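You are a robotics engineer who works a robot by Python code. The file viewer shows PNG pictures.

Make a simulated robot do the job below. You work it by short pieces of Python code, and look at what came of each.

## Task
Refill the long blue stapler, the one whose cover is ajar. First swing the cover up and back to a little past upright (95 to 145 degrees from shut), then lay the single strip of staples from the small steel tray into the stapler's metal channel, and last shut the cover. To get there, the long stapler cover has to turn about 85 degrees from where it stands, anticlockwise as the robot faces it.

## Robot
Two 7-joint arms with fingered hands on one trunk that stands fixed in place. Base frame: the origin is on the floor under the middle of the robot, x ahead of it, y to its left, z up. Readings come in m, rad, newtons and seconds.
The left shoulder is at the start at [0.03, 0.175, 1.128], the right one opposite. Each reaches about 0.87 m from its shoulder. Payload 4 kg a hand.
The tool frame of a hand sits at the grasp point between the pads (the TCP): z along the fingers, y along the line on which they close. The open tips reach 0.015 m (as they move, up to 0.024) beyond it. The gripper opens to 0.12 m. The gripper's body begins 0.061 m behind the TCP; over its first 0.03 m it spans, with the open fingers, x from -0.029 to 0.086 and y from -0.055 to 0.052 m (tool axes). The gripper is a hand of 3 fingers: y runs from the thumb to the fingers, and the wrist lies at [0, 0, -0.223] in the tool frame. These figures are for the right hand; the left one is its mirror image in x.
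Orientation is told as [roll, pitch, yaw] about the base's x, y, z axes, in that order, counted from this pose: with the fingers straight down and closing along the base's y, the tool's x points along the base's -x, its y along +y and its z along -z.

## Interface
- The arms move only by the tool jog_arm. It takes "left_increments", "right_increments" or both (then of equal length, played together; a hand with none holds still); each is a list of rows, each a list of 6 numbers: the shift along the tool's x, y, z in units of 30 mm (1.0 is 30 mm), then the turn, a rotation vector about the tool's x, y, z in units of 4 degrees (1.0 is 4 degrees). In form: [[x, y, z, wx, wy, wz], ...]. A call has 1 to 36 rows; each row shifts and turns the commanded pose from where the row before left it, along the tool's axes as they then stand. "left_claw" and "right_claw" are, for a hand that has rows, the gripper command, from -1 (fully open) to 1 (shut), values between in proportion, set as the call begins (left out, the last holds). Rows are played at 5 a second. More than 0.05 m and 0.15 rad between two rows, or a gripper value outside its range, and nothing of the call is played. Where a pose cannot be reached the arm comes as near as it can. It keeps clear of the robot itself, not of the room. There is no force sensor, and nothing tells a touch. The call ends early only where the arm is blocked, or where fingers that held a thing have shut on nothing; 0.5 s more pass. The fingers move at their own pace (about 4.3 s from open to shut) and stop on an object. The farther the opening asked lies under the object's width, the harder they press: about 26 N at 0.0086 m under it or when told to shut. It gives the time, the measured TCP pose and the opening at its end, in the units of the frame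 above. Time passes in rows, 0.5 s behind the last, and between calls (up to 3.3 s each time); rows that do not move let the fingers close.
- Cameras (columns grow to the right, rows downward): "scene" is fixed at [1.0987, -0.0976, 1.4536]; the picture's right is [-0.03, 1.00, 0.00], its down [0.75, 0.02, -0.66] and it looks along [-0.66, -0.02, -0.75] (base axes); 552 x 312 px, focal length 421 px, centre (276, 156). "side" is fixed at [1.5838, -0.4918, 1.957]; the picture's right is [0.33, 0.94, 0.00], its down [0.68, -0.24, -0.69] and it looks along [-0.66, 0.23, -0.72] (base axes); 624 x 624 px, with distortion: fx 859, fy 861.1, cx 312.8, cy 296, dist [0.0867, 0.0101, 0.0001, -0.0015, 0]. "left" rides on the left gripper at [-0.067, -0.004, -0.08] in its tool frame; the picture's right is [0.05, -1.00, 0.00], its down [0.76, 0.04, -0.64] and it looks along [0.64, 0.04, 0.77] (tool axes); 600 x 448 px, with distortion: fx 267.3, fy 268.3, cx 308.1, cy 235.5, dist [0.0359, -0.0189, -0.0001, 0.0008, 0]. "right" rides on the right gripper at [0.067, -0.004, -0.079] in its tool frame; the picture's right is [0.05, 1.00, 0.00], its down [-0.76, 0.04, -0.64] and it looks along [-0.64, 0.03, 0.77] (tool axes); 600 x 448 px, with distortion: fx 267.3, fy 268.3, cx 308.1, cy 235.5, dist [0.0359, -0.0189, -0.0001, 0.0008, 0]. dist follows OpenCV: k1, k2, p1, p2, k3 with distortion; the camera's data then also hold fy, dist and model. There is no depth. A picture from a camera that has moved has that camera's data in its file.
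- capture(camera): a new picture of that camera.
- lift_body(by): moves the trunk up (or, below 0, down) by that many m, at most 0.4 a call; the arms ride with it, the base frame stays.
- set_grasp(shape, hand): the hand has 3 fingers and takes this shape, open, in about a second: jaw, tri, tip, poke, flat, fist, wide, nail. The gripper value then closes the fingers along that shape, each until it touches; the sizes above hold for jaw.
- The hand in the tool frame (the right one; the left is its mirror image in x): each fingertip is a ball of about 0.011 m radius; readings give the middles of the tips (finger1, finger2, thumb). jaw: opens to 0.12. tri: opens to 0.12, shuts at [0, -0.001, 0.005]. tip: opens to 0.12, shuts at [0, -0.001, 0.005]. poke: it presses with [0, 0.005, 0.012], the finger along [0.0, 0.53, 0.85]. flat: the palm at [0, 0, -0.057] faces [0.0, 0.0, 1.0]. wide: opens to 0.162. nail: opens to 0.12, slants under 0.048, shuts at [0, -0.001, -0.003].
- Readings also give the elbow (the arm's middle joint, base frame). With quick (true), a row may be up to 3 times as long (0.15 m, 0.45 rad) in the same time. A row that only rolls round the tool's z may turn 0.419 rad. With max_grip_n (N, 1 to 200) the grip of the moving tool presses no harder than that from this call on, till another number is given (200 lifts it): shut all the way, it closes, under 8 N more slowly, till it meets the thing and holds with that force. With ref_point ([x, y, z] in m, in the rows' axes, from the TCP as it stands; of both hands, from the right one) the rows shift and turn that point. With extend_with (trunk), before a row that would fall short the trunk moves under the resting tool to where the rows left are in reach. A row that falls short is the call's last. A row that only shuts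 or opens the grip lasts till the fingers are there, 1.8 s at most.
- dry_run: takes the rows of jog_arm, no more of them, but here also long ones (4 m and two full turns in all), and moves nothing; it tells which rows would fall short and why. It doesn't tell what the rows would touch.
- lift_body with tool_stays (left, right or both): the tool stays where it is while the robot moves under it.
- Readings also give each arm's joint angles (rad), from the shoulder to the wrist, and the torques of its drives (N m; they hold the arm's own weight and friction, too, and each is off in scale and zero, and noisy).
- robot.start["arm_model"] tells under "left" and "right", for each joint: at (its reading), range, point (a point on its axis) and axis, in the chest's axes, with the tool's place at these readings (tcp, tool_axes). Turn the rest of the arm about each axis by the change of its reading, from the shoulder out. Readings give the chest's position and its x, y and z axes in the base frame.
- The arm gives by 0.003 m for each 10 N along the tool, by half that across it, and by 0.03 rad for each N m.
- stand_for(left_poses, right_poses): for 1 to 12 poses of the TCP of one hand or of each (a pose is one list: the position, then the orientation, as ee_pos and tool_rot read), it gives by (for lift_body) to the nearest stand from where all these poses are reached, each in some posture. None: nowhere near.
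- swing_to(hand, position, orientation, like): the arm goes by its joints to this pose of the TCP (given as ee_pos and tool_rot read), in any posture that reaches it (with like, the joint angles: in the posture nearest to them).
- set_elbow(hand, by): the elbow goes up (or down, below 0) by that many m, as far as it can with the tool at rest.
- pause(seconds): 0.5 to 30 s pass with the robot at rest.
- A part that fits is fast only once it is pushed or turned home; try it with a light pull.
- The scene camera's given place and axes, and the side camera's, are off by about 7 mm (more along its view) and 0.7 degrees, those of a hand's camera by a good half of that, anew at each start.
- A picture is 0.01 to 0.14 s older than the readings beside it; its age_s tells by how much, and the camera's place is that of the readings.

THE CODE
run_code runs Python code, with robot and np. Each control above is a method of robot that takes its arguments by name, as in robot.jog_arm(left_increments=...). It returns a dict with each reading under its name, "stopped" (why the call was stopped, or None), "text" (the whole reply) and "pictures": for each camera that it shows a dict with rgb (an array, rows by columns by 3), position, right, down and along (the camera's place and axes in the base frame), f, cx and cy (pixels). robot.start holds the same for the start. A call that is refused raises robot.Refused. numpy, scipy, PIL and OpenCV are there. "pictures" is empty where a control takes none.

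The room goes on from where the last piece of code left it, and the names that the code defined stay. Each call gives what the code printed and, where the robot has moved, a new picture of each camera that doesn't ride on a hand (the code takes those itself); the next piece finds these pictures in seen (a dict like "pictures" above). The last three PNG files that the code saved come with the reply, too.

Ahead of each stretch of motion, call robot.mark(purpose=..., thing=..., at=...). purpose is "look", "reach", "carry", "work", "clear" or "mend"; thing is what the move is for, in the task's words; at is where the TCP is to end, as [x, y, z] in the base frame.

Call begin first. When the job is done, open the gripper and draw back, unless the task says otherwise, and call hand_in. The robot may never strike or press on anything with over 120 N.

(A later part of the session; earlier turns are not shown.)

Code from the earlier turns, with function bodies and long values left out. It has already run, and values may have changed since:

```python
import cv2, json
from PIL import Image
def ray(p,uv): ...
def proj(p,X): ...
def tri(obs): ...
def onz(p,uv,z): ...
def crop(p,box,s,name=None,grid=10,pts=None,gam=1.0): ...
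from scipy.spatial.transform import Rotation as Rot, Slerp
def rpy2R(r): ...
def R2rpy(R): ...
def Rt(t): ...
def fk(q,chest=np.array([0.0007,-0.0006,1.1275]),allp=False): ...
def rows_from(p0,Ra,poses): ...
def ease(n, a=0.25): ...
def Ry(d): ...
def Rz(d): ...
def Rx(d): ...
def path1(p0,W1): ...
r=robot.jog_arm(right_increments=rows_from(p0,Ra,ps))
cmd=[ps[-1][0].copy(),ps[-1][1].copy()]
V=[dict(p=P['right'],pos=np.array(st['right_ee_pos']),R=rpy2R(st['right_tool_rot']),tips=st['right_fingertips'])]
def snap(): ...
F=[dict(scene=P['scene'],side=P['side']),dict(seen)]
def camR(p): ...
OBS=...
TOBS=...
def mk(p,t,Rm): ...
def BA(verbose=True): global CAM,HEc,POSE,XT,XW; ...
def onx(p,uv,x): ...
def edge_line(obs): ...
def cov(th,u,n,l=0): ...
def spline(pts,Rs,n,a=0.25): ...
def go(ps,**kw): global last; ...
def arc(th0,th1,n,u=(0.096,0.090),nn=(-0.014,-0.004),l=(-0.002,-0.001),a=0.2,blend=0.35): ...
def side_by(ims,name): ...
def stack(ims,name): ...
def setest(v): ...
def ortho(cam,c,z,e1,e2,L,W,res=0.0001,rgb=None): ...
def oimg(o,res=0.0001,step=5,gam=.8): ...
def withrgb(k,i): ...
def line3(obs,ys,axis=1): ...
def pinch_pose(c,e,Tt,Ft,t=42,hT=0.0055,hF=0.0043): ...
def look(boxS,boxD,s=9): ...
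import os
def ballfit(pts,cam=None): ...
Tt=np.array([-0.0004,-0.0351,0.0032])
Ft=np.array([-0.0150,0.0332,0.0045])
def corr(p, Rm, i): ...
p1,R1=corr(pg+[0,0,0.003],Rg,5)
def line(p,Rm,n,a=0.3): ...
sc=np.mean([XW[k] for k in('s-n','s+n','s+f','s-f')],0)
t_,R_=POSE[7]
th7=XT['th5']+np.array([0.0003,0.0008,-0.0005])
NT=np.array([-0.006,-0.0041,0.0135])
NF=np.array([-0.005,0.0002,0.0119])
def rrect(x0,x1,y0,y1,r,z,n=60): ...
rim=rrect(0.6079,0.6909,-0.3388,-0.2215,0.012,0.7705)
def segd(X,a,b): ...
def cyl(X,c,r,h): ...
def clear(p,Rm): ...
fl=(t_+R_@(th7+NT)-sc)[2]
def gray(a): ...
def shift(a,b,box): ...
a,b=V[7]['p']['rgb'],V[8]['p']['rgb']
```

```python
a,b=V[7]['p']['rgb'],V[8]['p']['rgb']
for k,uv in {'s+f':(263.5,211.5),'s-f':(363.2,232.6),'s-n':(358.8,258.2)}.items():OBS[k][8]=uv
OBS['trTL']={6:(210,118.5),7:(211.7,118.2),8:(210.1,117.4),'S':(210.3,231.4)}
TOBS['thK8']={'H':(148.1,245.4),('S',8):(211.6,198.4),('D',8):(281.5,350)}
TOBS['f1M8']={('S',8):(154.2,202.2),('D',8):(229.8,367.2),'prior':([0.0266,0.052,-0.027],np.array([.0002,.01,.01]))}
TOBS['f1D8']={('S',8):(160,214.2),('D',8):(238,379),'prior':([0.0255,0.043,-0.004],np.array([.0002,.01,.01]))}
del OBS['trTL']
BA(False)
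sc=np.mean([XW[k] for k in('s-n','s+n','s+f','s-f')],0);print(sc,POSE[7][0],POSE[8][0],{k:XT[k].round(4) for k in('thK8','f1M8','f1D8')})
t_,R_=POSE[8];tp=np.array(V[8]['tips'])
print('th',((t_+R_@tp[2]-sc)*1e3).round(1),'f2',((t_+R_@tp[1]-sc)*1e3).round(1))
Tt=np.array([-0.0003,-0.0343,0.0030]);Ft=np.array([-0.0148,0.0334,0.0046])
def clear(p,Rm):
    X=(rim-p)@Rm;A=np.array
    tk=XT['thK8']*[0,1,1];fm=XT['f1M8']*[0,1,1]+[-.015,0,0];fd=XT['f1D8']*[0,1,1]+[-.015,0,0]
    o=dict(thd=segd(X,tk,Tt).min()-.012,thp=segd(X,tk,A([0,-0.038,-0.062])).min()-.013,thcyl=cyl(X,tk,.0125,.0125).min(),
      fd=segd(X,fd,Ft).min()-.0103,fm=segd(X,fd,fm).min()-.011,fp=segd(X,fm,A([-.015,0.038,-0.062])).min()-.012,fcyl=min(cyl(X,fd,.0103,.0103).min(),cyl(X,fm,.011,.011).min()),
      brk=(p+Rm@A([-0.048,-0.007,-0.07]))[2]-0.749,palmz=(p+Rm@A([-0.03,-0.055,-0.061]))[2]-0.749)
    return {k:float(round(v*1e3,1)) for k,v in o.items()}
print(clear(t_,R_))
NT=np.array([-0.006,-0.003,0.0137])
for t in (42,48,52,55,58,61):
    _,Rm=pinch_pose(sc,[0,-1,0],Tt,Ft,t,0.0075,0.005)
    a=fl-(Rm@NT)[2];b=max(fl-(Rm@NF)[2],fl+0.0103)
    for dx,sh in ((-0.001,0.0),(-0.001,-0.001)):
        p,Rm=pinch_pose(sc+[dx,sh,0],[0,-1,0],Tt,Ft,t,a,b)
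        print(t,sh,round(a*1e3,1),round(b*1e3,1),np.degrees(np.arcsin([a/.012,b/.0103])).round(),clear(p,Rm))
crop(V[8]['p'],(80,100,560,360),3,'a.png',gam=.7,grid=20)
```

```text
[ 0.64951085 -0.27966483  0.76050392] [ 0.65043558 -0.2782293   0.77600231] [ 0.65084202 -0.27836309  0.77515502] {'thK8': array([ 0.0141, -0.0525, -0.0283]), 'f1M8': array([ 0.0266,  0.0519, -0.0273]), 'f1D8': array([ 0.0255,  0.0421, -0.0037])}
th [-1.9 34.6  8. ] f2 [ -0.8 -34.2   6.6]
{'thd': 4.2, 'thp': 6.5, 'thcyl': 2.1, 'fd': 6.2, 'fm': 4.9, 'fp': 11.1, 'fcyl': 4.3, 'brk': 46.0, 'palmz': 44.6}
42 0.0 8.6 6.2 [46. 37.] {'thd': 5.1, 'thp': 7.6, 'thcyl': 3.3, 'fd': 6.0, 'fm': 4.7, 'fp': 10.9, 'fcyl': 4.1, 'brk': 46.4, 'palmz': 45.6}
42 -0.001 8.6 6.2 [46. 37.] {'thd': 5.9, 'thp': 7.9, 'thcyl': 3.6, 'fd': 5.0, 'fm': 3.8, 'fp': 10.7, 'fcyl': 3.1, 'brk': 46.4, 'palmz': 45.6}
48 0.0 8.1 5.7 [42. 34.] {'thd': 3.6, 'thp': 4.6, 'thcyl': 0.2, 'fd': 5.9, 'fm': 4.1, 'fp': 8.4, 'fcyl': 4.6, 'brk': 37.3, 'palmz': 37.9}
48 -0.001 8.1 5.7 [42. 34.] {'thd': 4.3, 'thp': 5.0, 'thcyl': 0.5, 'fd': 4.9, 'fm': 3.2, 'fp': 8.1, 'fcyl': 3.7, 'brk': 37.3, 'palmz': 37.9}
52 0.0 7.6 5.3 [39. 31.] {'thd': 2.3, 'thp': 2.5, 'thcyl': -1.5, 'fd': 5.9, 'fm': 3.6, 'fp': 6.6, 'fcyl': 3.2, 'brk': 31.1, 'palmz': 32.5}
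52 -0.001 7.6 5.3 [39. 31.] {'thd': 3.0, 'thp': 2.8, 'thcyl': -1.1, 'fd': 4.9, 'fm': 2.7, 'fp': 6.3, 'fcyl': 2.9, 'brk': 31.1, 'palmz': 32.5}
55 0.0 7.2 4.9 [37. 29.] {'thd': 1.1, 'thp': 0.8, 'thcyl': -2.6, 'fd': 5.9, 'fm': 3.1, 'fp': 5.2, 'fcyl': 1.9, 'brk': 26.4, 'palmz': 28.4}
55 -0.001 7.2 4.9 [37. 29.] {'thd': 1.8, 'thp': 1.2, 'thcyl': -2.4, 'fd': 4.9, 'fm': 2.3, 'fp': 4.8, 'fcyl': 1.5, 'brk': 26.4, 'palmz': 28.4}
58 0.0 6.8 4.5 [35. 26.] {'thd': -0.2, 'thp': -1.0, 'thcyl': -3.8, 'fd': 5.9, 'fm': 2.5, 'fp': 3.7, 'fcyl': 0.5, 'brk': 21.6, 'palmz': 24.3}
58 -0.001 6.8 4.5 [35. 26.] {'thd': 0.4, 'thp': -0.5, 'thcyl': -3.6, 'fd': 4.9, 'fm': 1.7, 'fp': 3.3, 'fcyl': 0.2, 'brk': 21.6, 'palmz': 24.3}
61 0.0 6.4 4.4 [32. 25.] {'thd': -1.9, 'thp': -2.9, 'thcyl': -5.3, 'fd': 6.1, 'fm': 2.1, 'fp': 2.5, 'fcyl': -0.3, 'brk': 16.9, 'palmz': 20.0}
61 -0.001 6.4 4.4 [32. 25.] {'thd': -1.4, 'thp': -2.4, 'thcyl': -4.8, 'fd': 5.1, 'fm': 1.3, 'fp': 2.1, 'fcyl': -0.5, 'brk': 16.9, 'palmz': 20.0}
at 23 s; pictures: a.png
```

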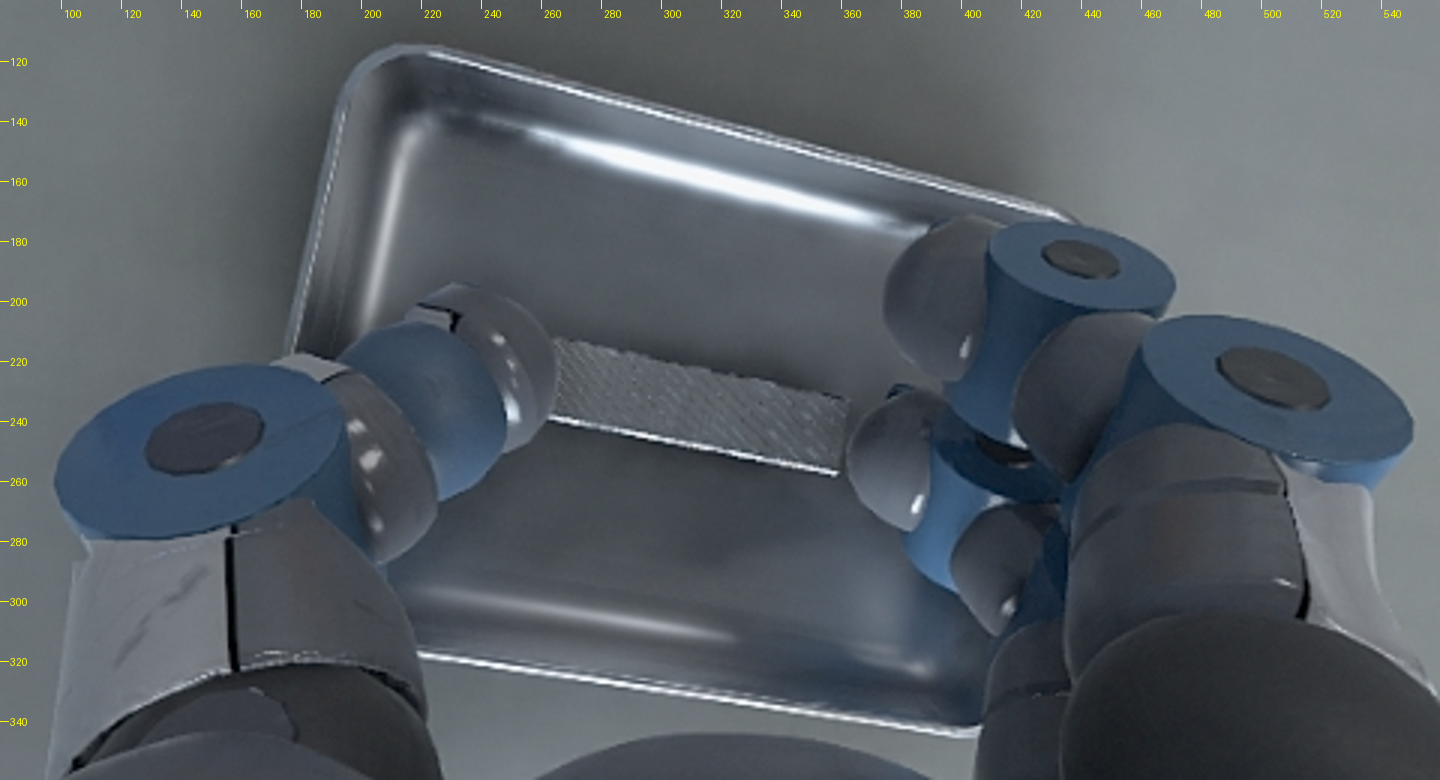

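```python
dP=p1-POSE[6][0];dR=R1@POSE[6][1].T;print(dP,np.degrees(Rot.from_matrix(dR).as_rotvec()))
ps=[]
for s in ease(5,0.3):
    t=42+13*s
    hTt=np.interp(s,[0,.3,.8,1],[0.0078,0.0080,0.0070,0.0061]);hFt=np.interp(s,[0,.3,.8,1],[0.0062,0.0064,0.0055,0.0047])
    p,Rm=pinch_pose(sc+[-0.0020,0,0],[0,-1,0],Tt,Ft,t,hTt,hFt)
    ps.append((p+dP,dR@Rm))
print(robot.dry_run(right_increments=rows_from(cmd[0],cmd[1],ps))['text'])
robot.mark(purpose='reach',thing='strip of staples',at=ps[-1][0].round(4).tolist())
go(ps)
look((130,160,245,255),(195,320,310,415))
stack([crop(V[-1]['p'],(80,120,560,380),2,gam=.7,grid=20),crop(V[-1]['p'],(235,195,385,275),8,gam=.7,grid=5)],'a.png')
```

```text
[-3.52563590e-05  4.47886188e-04 -6.71111807e-04] [0.15235258 0.22963965 0.32109756]
every row is in reach
right fingertips at the last pose, as now bent (base frame): [[0.663, -0.308, 0.788], [0.647, -0.314, 0.765], [0.646, -0.246, 0.767]]
stopped None t 24.9 cmd [ 0.6487 -0.2776  0.7735] err [-0.0008 -0.0019  0.0018] [ 0.13  0.06 -0.41] w 0.0461 [[0.0151, 0.033, 0.0042], [-0.0148, 0.0328, 0.0038], [0.0, -0.0347, 0.003]] [0.606, 0.958, 0.4, 1.754, 0.152, -0.529, 0.487] [-6.18, -12.71, 5.81, -1.08, -0.48, 0.11, -0.04] [0.0001, -0.0009, 1.028]
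view 9 [ 0.6479 -0.2795  0.7753] [ 0.13  0.06 -0.41] [-0.00077376 -0.0018681   0.00175552]
reading [ 0.6479 -0.2795  0.7753] from cam [ 0.6475 -0.2809  0.7745] [-0.07  0.06  0.23]
at 25 s; pictures: scene, side, b.png, c.png, a.png
```

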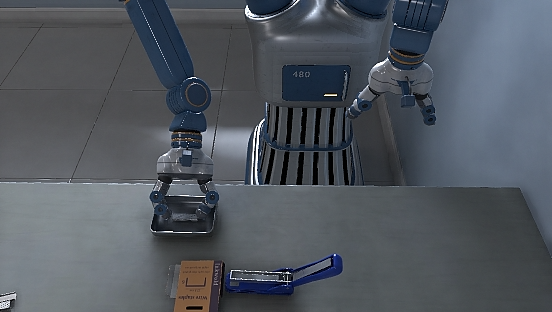

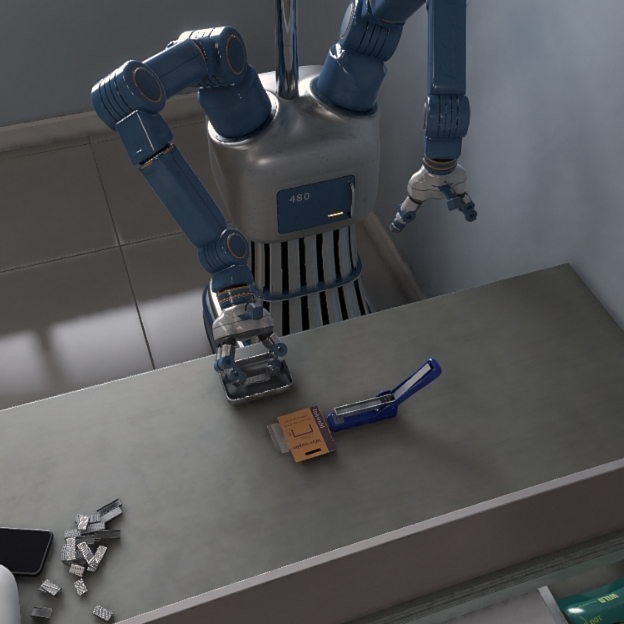

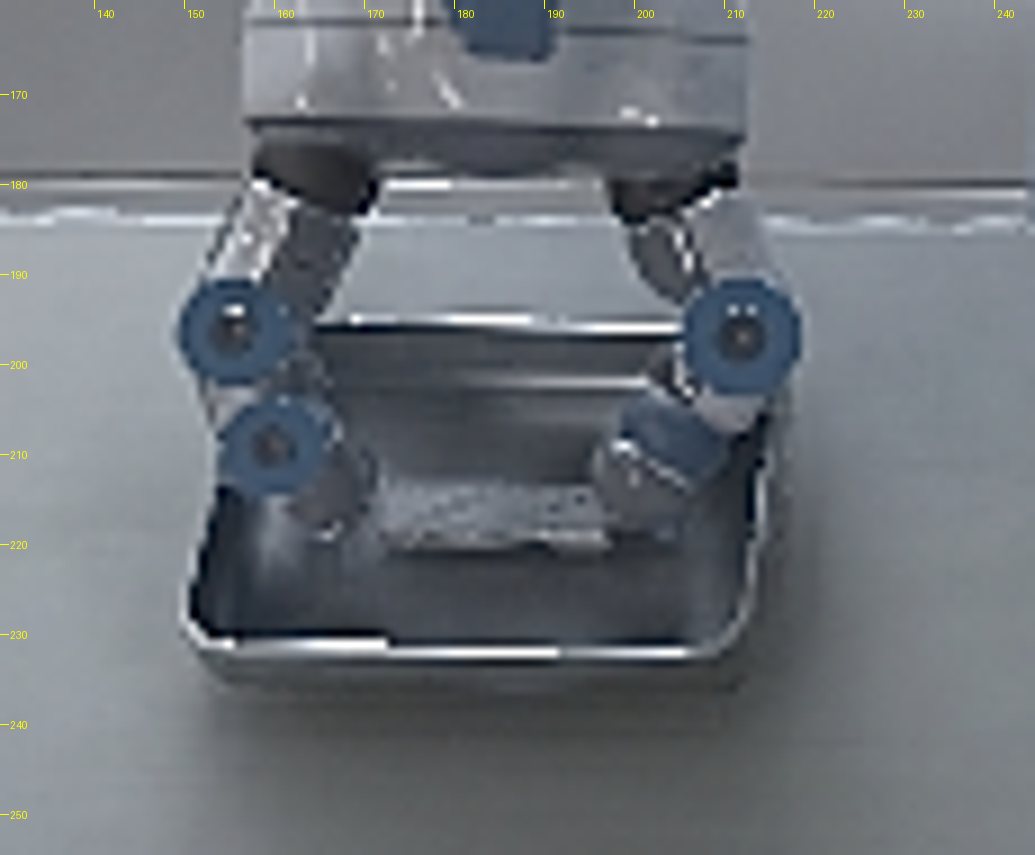

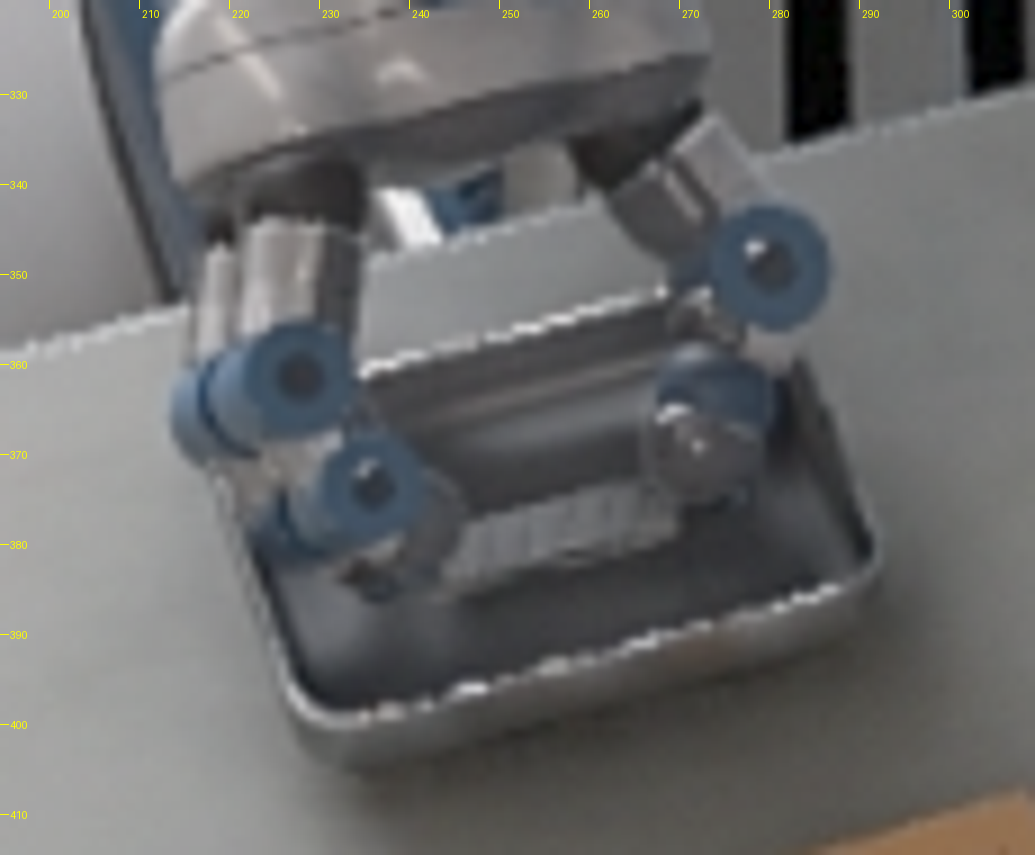

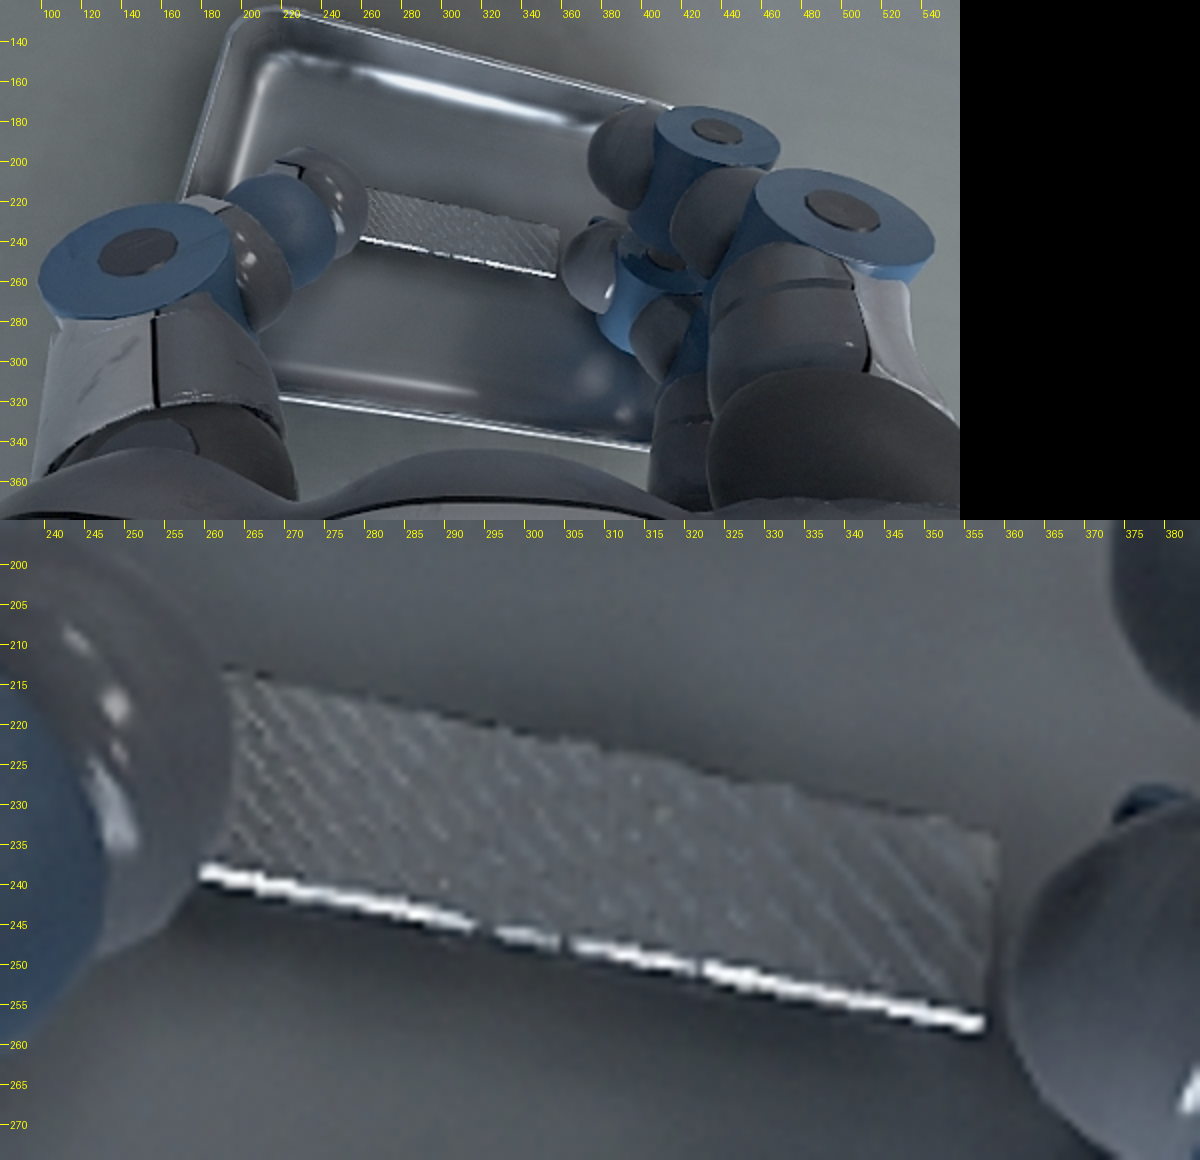

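```python
TOBS['thK8'].update({('S',9):(211.9,196.8),('D',9):(280,349.2)})
TOBS['f1M8'].update({('S',9):(155.4,196.3),('D',9):(227.7,361.4)})
TOBS['f1D8'].update({('S',9):(160,209),('D',9):(236,373.5)})
BA(False)
t_,R_=POSE[9];print(t_,cmd[0])
sc=np.mean([XW[k] for k in('s-n','s+n','s+f','s-f')],0);print(sc)
for uv in [(262.5,212.8),(260,239),(359.4,233.4),(357.6,258.2)]:print(((onz(CAM[9],uv,sc[2])-sc)*1e3).round(1))
tp=np.array(V[9]['tips'])
print('th',((t_+R_@tp[2]-sc)*1e3).round(1),((t_+R_@Tt-sc)*1e3).round(1),'f2',((t_+R_@tp[1]-sc)*1e3).round(1),((t_+R_@Ft-sc)*1e3).round(1))
print(clear(t_,R_))
crop(V[9]['p'],(150,100,450,360),4,'a.png',gam=.7,grid=20,pts=proj(CAM[9],rim[::6]))
```

```text
[ 0.64811908 -0.27924256  0.77508977] [ 0.64867376 -0.2776319   0.77354448]
[ 0.64944646 -0.27973745  0.7605281 ]
[ 6.9 24.4  0. ]
[-5.7 23.2  0. ]
[  6.2 -24.3   0. ]
[ -6.4 -24.5   0. ]
th [-2.4 34.5  7.3] [-2.5 34.1  7.1] f2 [ -3.3 -34.5   5.8] [ -2.6 -35.1   5.4]
{'thd': 1.3, 'thp': 0.7, 'thcyl': -2.6, 'fd': 5.3, 'fm': 3.1, 'fp': 5.7, 'fcyl': 2.3, 'brk': 27.0, 'palmz': 28.5}
at 25 s; pictures: a.png
```

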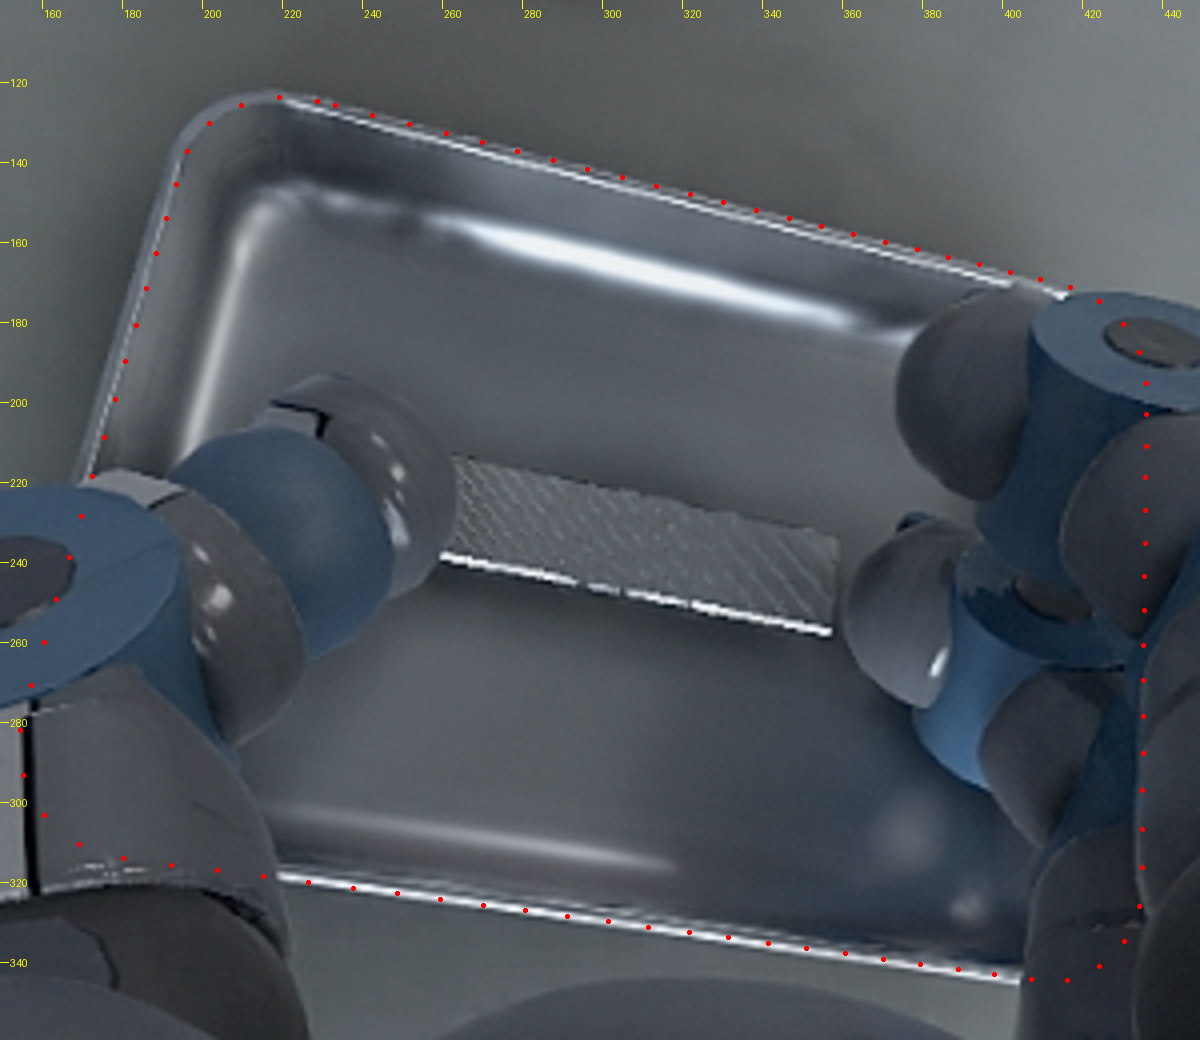

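```python
p=cmd[0]+[0.0007,0.0003,0]
go([(p,cmd[1].copy())]*4,right_claw=1-0.0405/0.06,max_grip_n=4)
look((130,160,245,255),(195,320,310,415))
i1=crop(V[-1]['p'],(235,195,385,275),8,gam=.7,grid=5)
robot.mark(purpose='carry',thing='strip of staples',at=[0.78,-0.135,0.803])
go(line(cmd[0]+[0,0,0.022],cmd[1],5))
look((130,150,245,245),(195,315,310,410))
stack([i1,crop(V[-1]['p'],(235,195,385,275),8,gam=.7,grid=5)],'a.png')
```

```text
stopped None t 25.8 cmd [ 0.6494 -0.2773  0.7735] err [-0.0011 -0.0021  0.0014] [ 0.12 -0.01 -0.28] w 0.0423 [[0.0148, 0.0284, 0.0042], [-0.014, 0.0324, 0.0035], [-0.0001, -0.0316, 0.0027]] [0.604, 0.962, 0.4, 1.751, 0.152, -0.531, 0.485] [-6.24, -13.26, 5.44, -1.67, -0.24, 0.04, 0.03] [0.0, -0.0009, 1.028]
view 10 [ 0.6483 -0.2794  0.7749] [ 0.12 -0.01 -0.28] [-0.00107376 -0.0020681   0.00135552]
reading [ 0.6483 -0.2794  0.7749] from cam [ 0.6481 -0.2794  0.7742] [-0.06 -0.   -0.04]
stopped None t 27.2 cmd [ 0.6494 -0.2773  0.7955] err [-0.0002 -0.0008  0.0002] [ 0.07  0.03 -0.21] w 0.0396 [[0.0151, 0.0307, 0.0041], [-0.0147, 0.0315, 0.0047], [0.0003, -0.0328, 0.0047]] [0.581, 0.908, 0.391, 1.775, 0.195, -0.511, 0.48] [-5.94, -15.96, 6.06, -3.42, -0.36, -0.52, -0.02] [0.0005, -0.0009, 1.028]
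view 11 [ 0.6492 -0.2781  0.7957] [ 0.07  0.03 -0.21] [-0.00017376 -0.0007681   0.00015552]
reading [ 0.6492 -0.2781  0.7957] from cam [ 0.648  -0.2796  0.7956] [-0.11  0.06 -0.09]
at 27 s; pictures: scene, side, b.png, c.png, a.png
```

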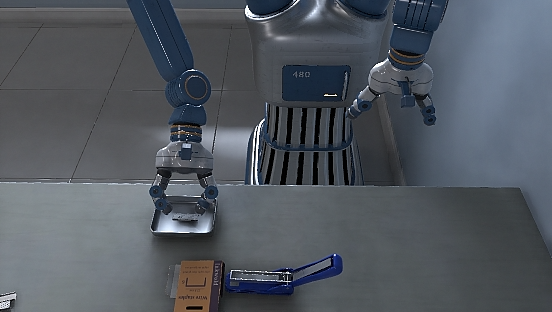

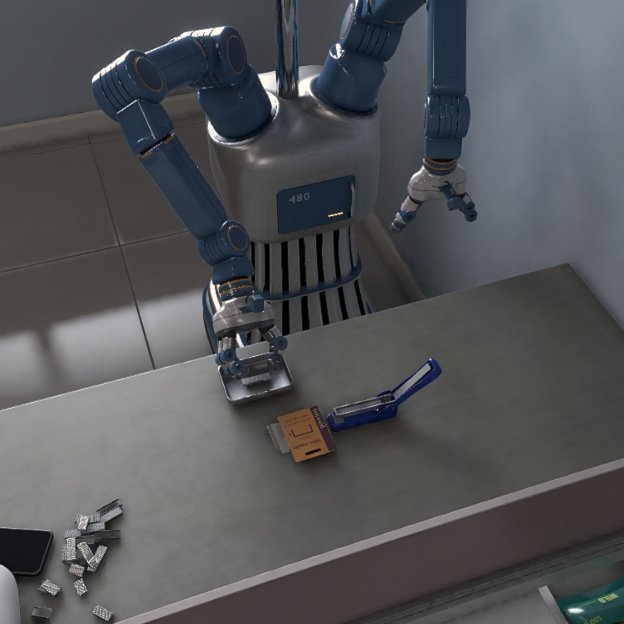

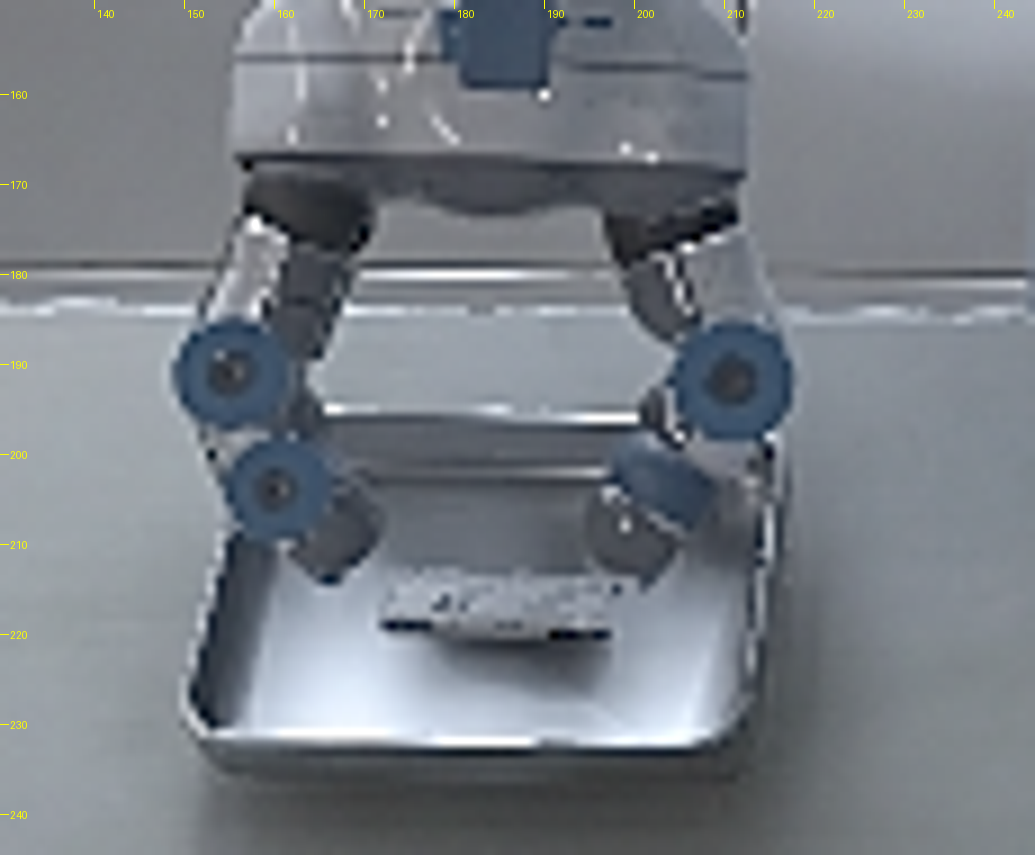

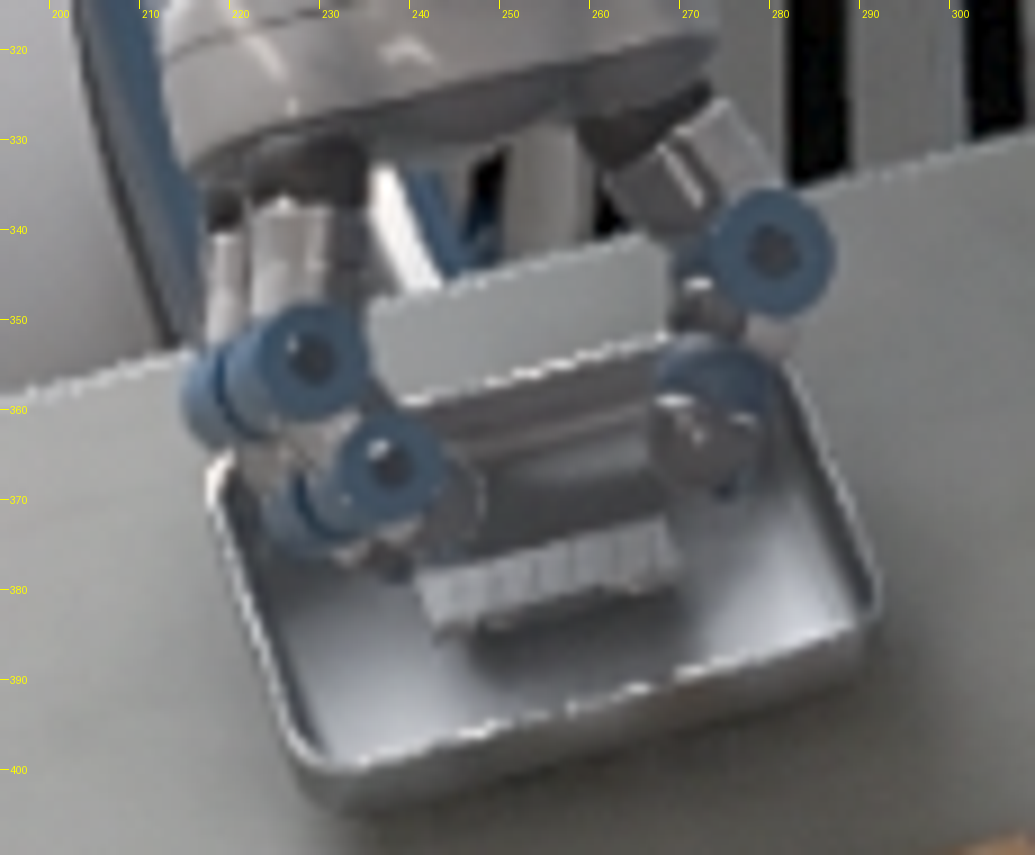

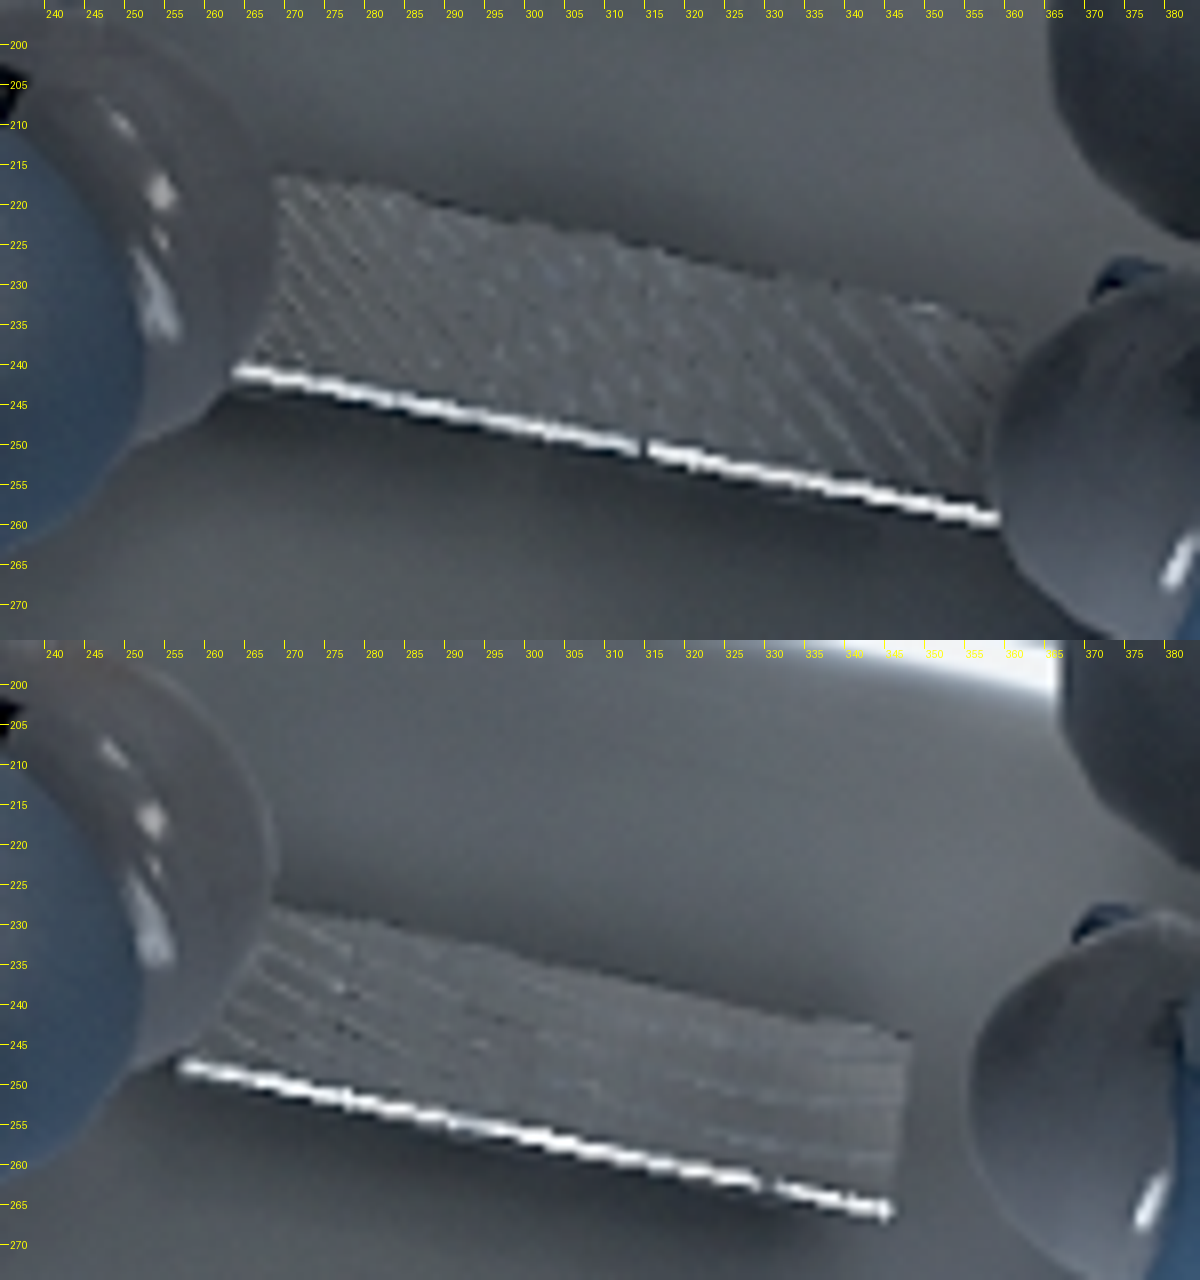

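```python
stack([crop(V[i]['p'],(205,185,425,285),6,gam=.6,grid=10) for i in (9,10)],'a.png')
def stretch(p,lo=30,hi=130):
    q=dict(p);q['rgb']=np.clip((p['rgb'].astype(float)-lo)/(hi-lo)*255,0,255).astype(np.uint8);return q
stack([crop(stretch(V[11]['p']),(205,165,425,285),6,grid=10)],'b.png')
side_by([crop(stretch(F[i]['scene'],20,170),(150,190,216,230),11,grid=5) for i in (10,11)],'t1.png')
side_by([crop(stretch(F[i]['side'],20,170),(222,350,288,394),11,grid=5) for i in (10,11)],'t2.png')
stack([Image.open('t1.png'),Image.open('t2.png')],'c.png');os.remove('t1.png');os.remove('t2.png')
for i,j in((9,10),(10,11)):
  a,b=V[i]['p']['rgb'],V[j]['p']['rgb']
  for nm,bx in dict(knuckle=(122,228,178,264),thumbtip=(212,196,240,214),f1=(420,174,456,196),f2nail=(368,224,388,238),f2hl=(376,258,392,276),trayTL=(188,114,240,150),trayB=(230,312,400,350)).items():
    try:print(i,j,nm,shift(a,b,bx))
    except Exception as e:print(nm,'fail')
```

```text
9 10 knuckle (array([ 4.83, -0.85]), 0.993)
9 10 thumbtip (array([5.72, 0.35]), 0.978)
9 10 f1 (array([-7.45, -0.17]), 0.988)
9 10 f2nail (array([-3.45, -0.14]), 0.948)
9 10 f2hl (array([-2.08, -0.74]), 0.996)
9 10 trayTL (array([0.16, 1.15]), 0.923)
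9 10 trayB (array([0.22, 2.46]), 0.973)
10 11 knuckle (array([ 1.86, -0.15]), 0.974)
10 11 thumbtip (array([-1.31,  0.61]), 0.639)
10 11 f1 (array([ 0.35, -0.46]), 0.993)
10 11 f2nail (array([-2.59,  0.71]), 0.895)
10 11 f2hl (array([-3.68,  0.15]), 0.996)
10 11 trayTL (array([ 6.58, -0.01]), 0.546)
10 11 trayB (array([-6.79, -4.41]), 0.795)
at 27 s; pictures: a.png, b.png, c.png
```

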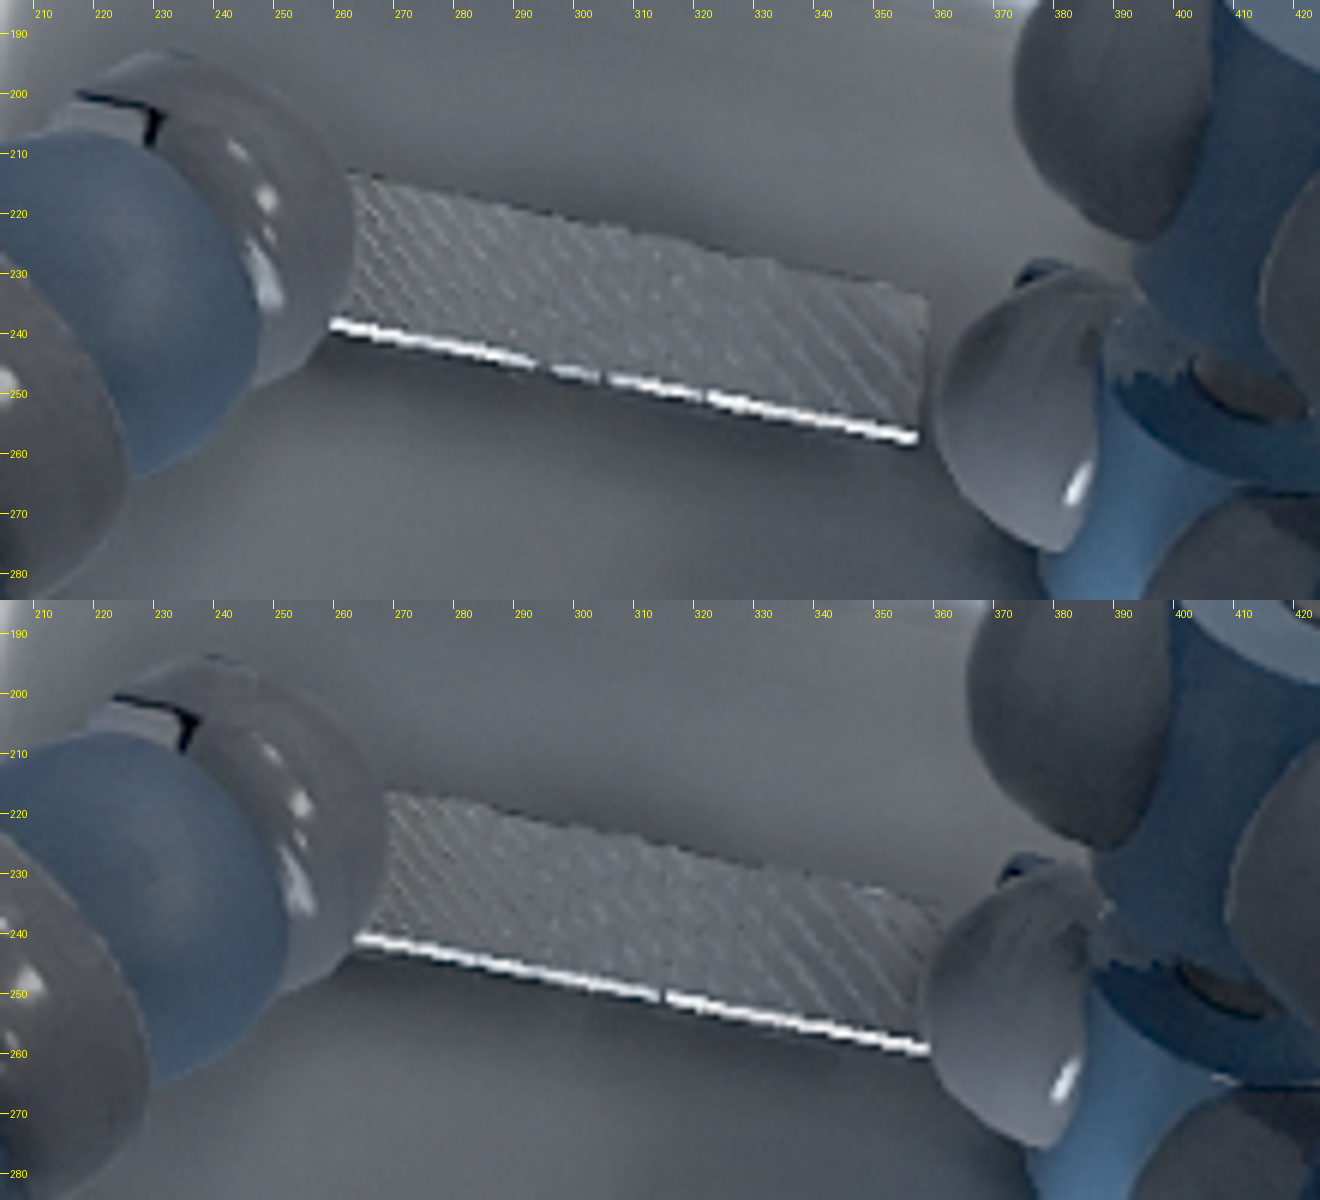

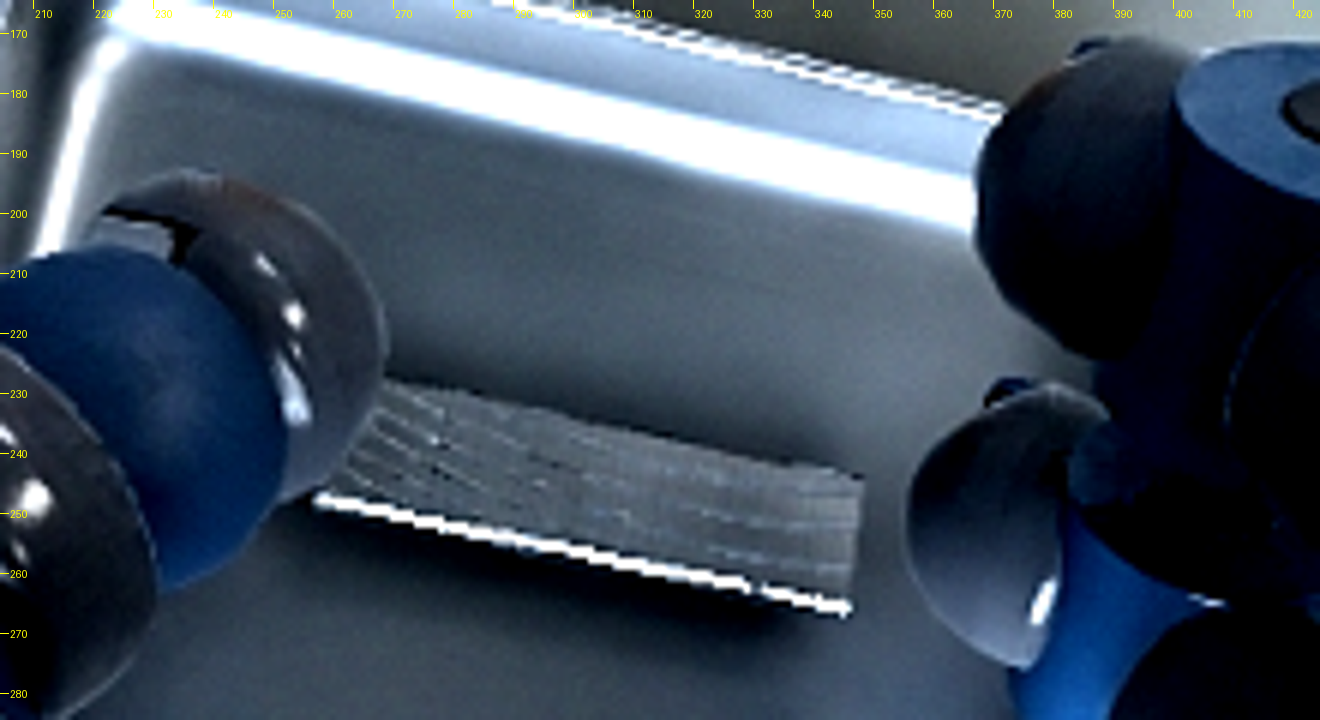

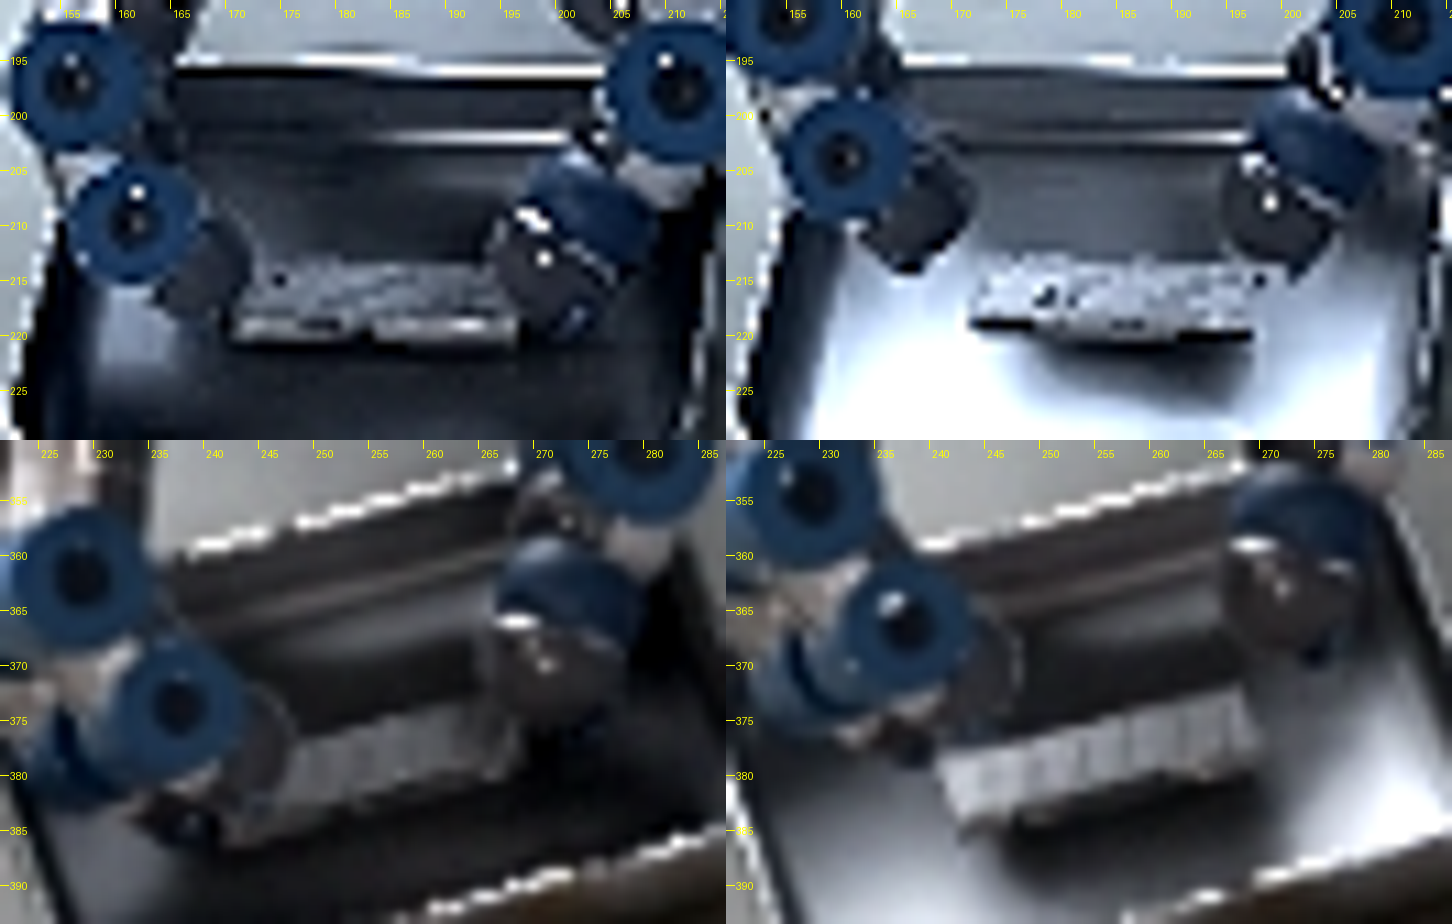

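```python
def dry(poses):
    return robot.dry_run(right_increments=rows_from(cmd[0],cmd[1],poses))['text'].split('right fingertips')[0].strip().replace('\n',' | ')[:330]
sh=np.array([0.030,-0.176,1.028])
def tipspose(c,t,roll,tip=np.array([0,0,0.017])):
    Rm=Rt(t)@Rz(roll);return np.array(c)-Rm@tip,Rm
for roll in (0,90,-90):
  for nm,c,ts in [('tray',[0.6495,-0.28,0.758],(0,5,10,20)),('chan',[0.782,-0.135,0.787],(27,30,33,36))]:
    for t in ts:
        p,Rm=tipspose(c,t,roll)
        p0_,R0_=tipspose(np.array(c)+[-0.02,0,0.03],t+8,roll)
        print(roll,nm,t,round(np.linalg.norm(p-Rm[:,2]*0.2226-sh),3),dry([(p0_,R0_),(p,Rm)]))
```

```text
0 tray 0 0.629 every row is in reach
0 tray 5 0.608 every row is in reach
0 tray 10 0.588 every row is in reach
0 tray 20 0.549 every row is in reach
0 chan 27 0.645 every row is in reach
0 chan 30 0.634 every row is in reach
0 chan 33 0.624 every row is in reach
0 chan 36 0.614 every row is in reach
90 tray 0 0.629 every row is in reach
90 tray 5 0.608 every row is in reach
90 tray 10 0.588 every row is in reach
90 tray 20 0.549 every row is in reach
90 chan 27 0.645 every row is in reach
90 chan 30 0.634 every row is in reach
90 chan 33 0.624 every row is in reach
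90 chan 36 0.614 every row is in reach
-90 tray 0 0.629 every row is in reach
-90 tray 5 0.608 every row is in reach
-90 tray 10 0.588 every row is in reach
-90 tray 20 0.549 every row is in reach
-90 chan 27 0.645 every row is in reach
-90 chan 30 0.634 every row is in reach
-90 chan 33 0.624 every row is in reach
-90 chan 36 0.614 every row is in reach
at 27 s; pictures: scene, side
```

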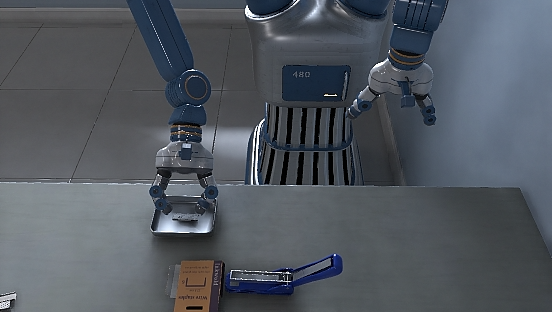

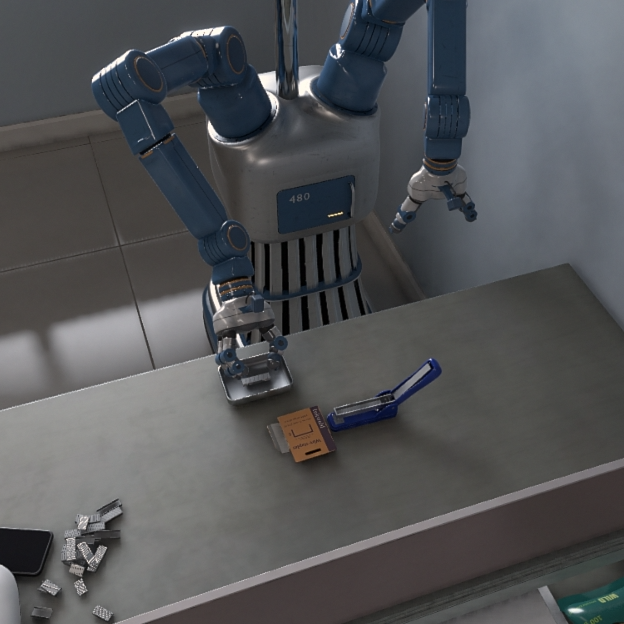

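```python
Tt=np.array([0,-0.027,0.0]);Ft=np.array([-0.015,0.027,0.0])
p,Rm=pinch_pose(sc+[-0.002,0,0.028],[0,-1,0],Tt,Ft,32,0.012,0.010)
print(p,cmd[0])
robot.mark(purpose='mend',thing='strip of staples',at=(p-[0,0,0.028]).round(4).tolist())
go(line(p,Rm,6))
r=robot.set_grasp(shape='nail',hand='right');last=r;print(r['right_grip_width'],r['right_fingertips'],r['right_shape'])
go(line(cmd[0]-[0,0,0.006],cmd[1],15),right_claw=1-0.040/0.06,max_grip_n=10)
look((130,150,245,245),(195,315,310,410))
```

```text
code18:13: RuntimeWarning: invalid value encountered in sqrt
  aT=np.sqrt(RT**2-hT**2);aF=np.sqrt(RF**2-hF**2)
[nan nan nan] [ 0.64937376 -0.2773319   0.79554448]
Traceback (most recent call last):
  File "code34", line 6, in <module>
    go(line(p,Rm,6))
    ~~^^^^^^^^^^^^^^
  File "code11", line 18, in go
    r=robot.jog_arm(right_increments=rows,**kw);last=r
Refused: NaN is not a number from -50 to 50
at 27 s; pictures: none, as the robot has not moved
```

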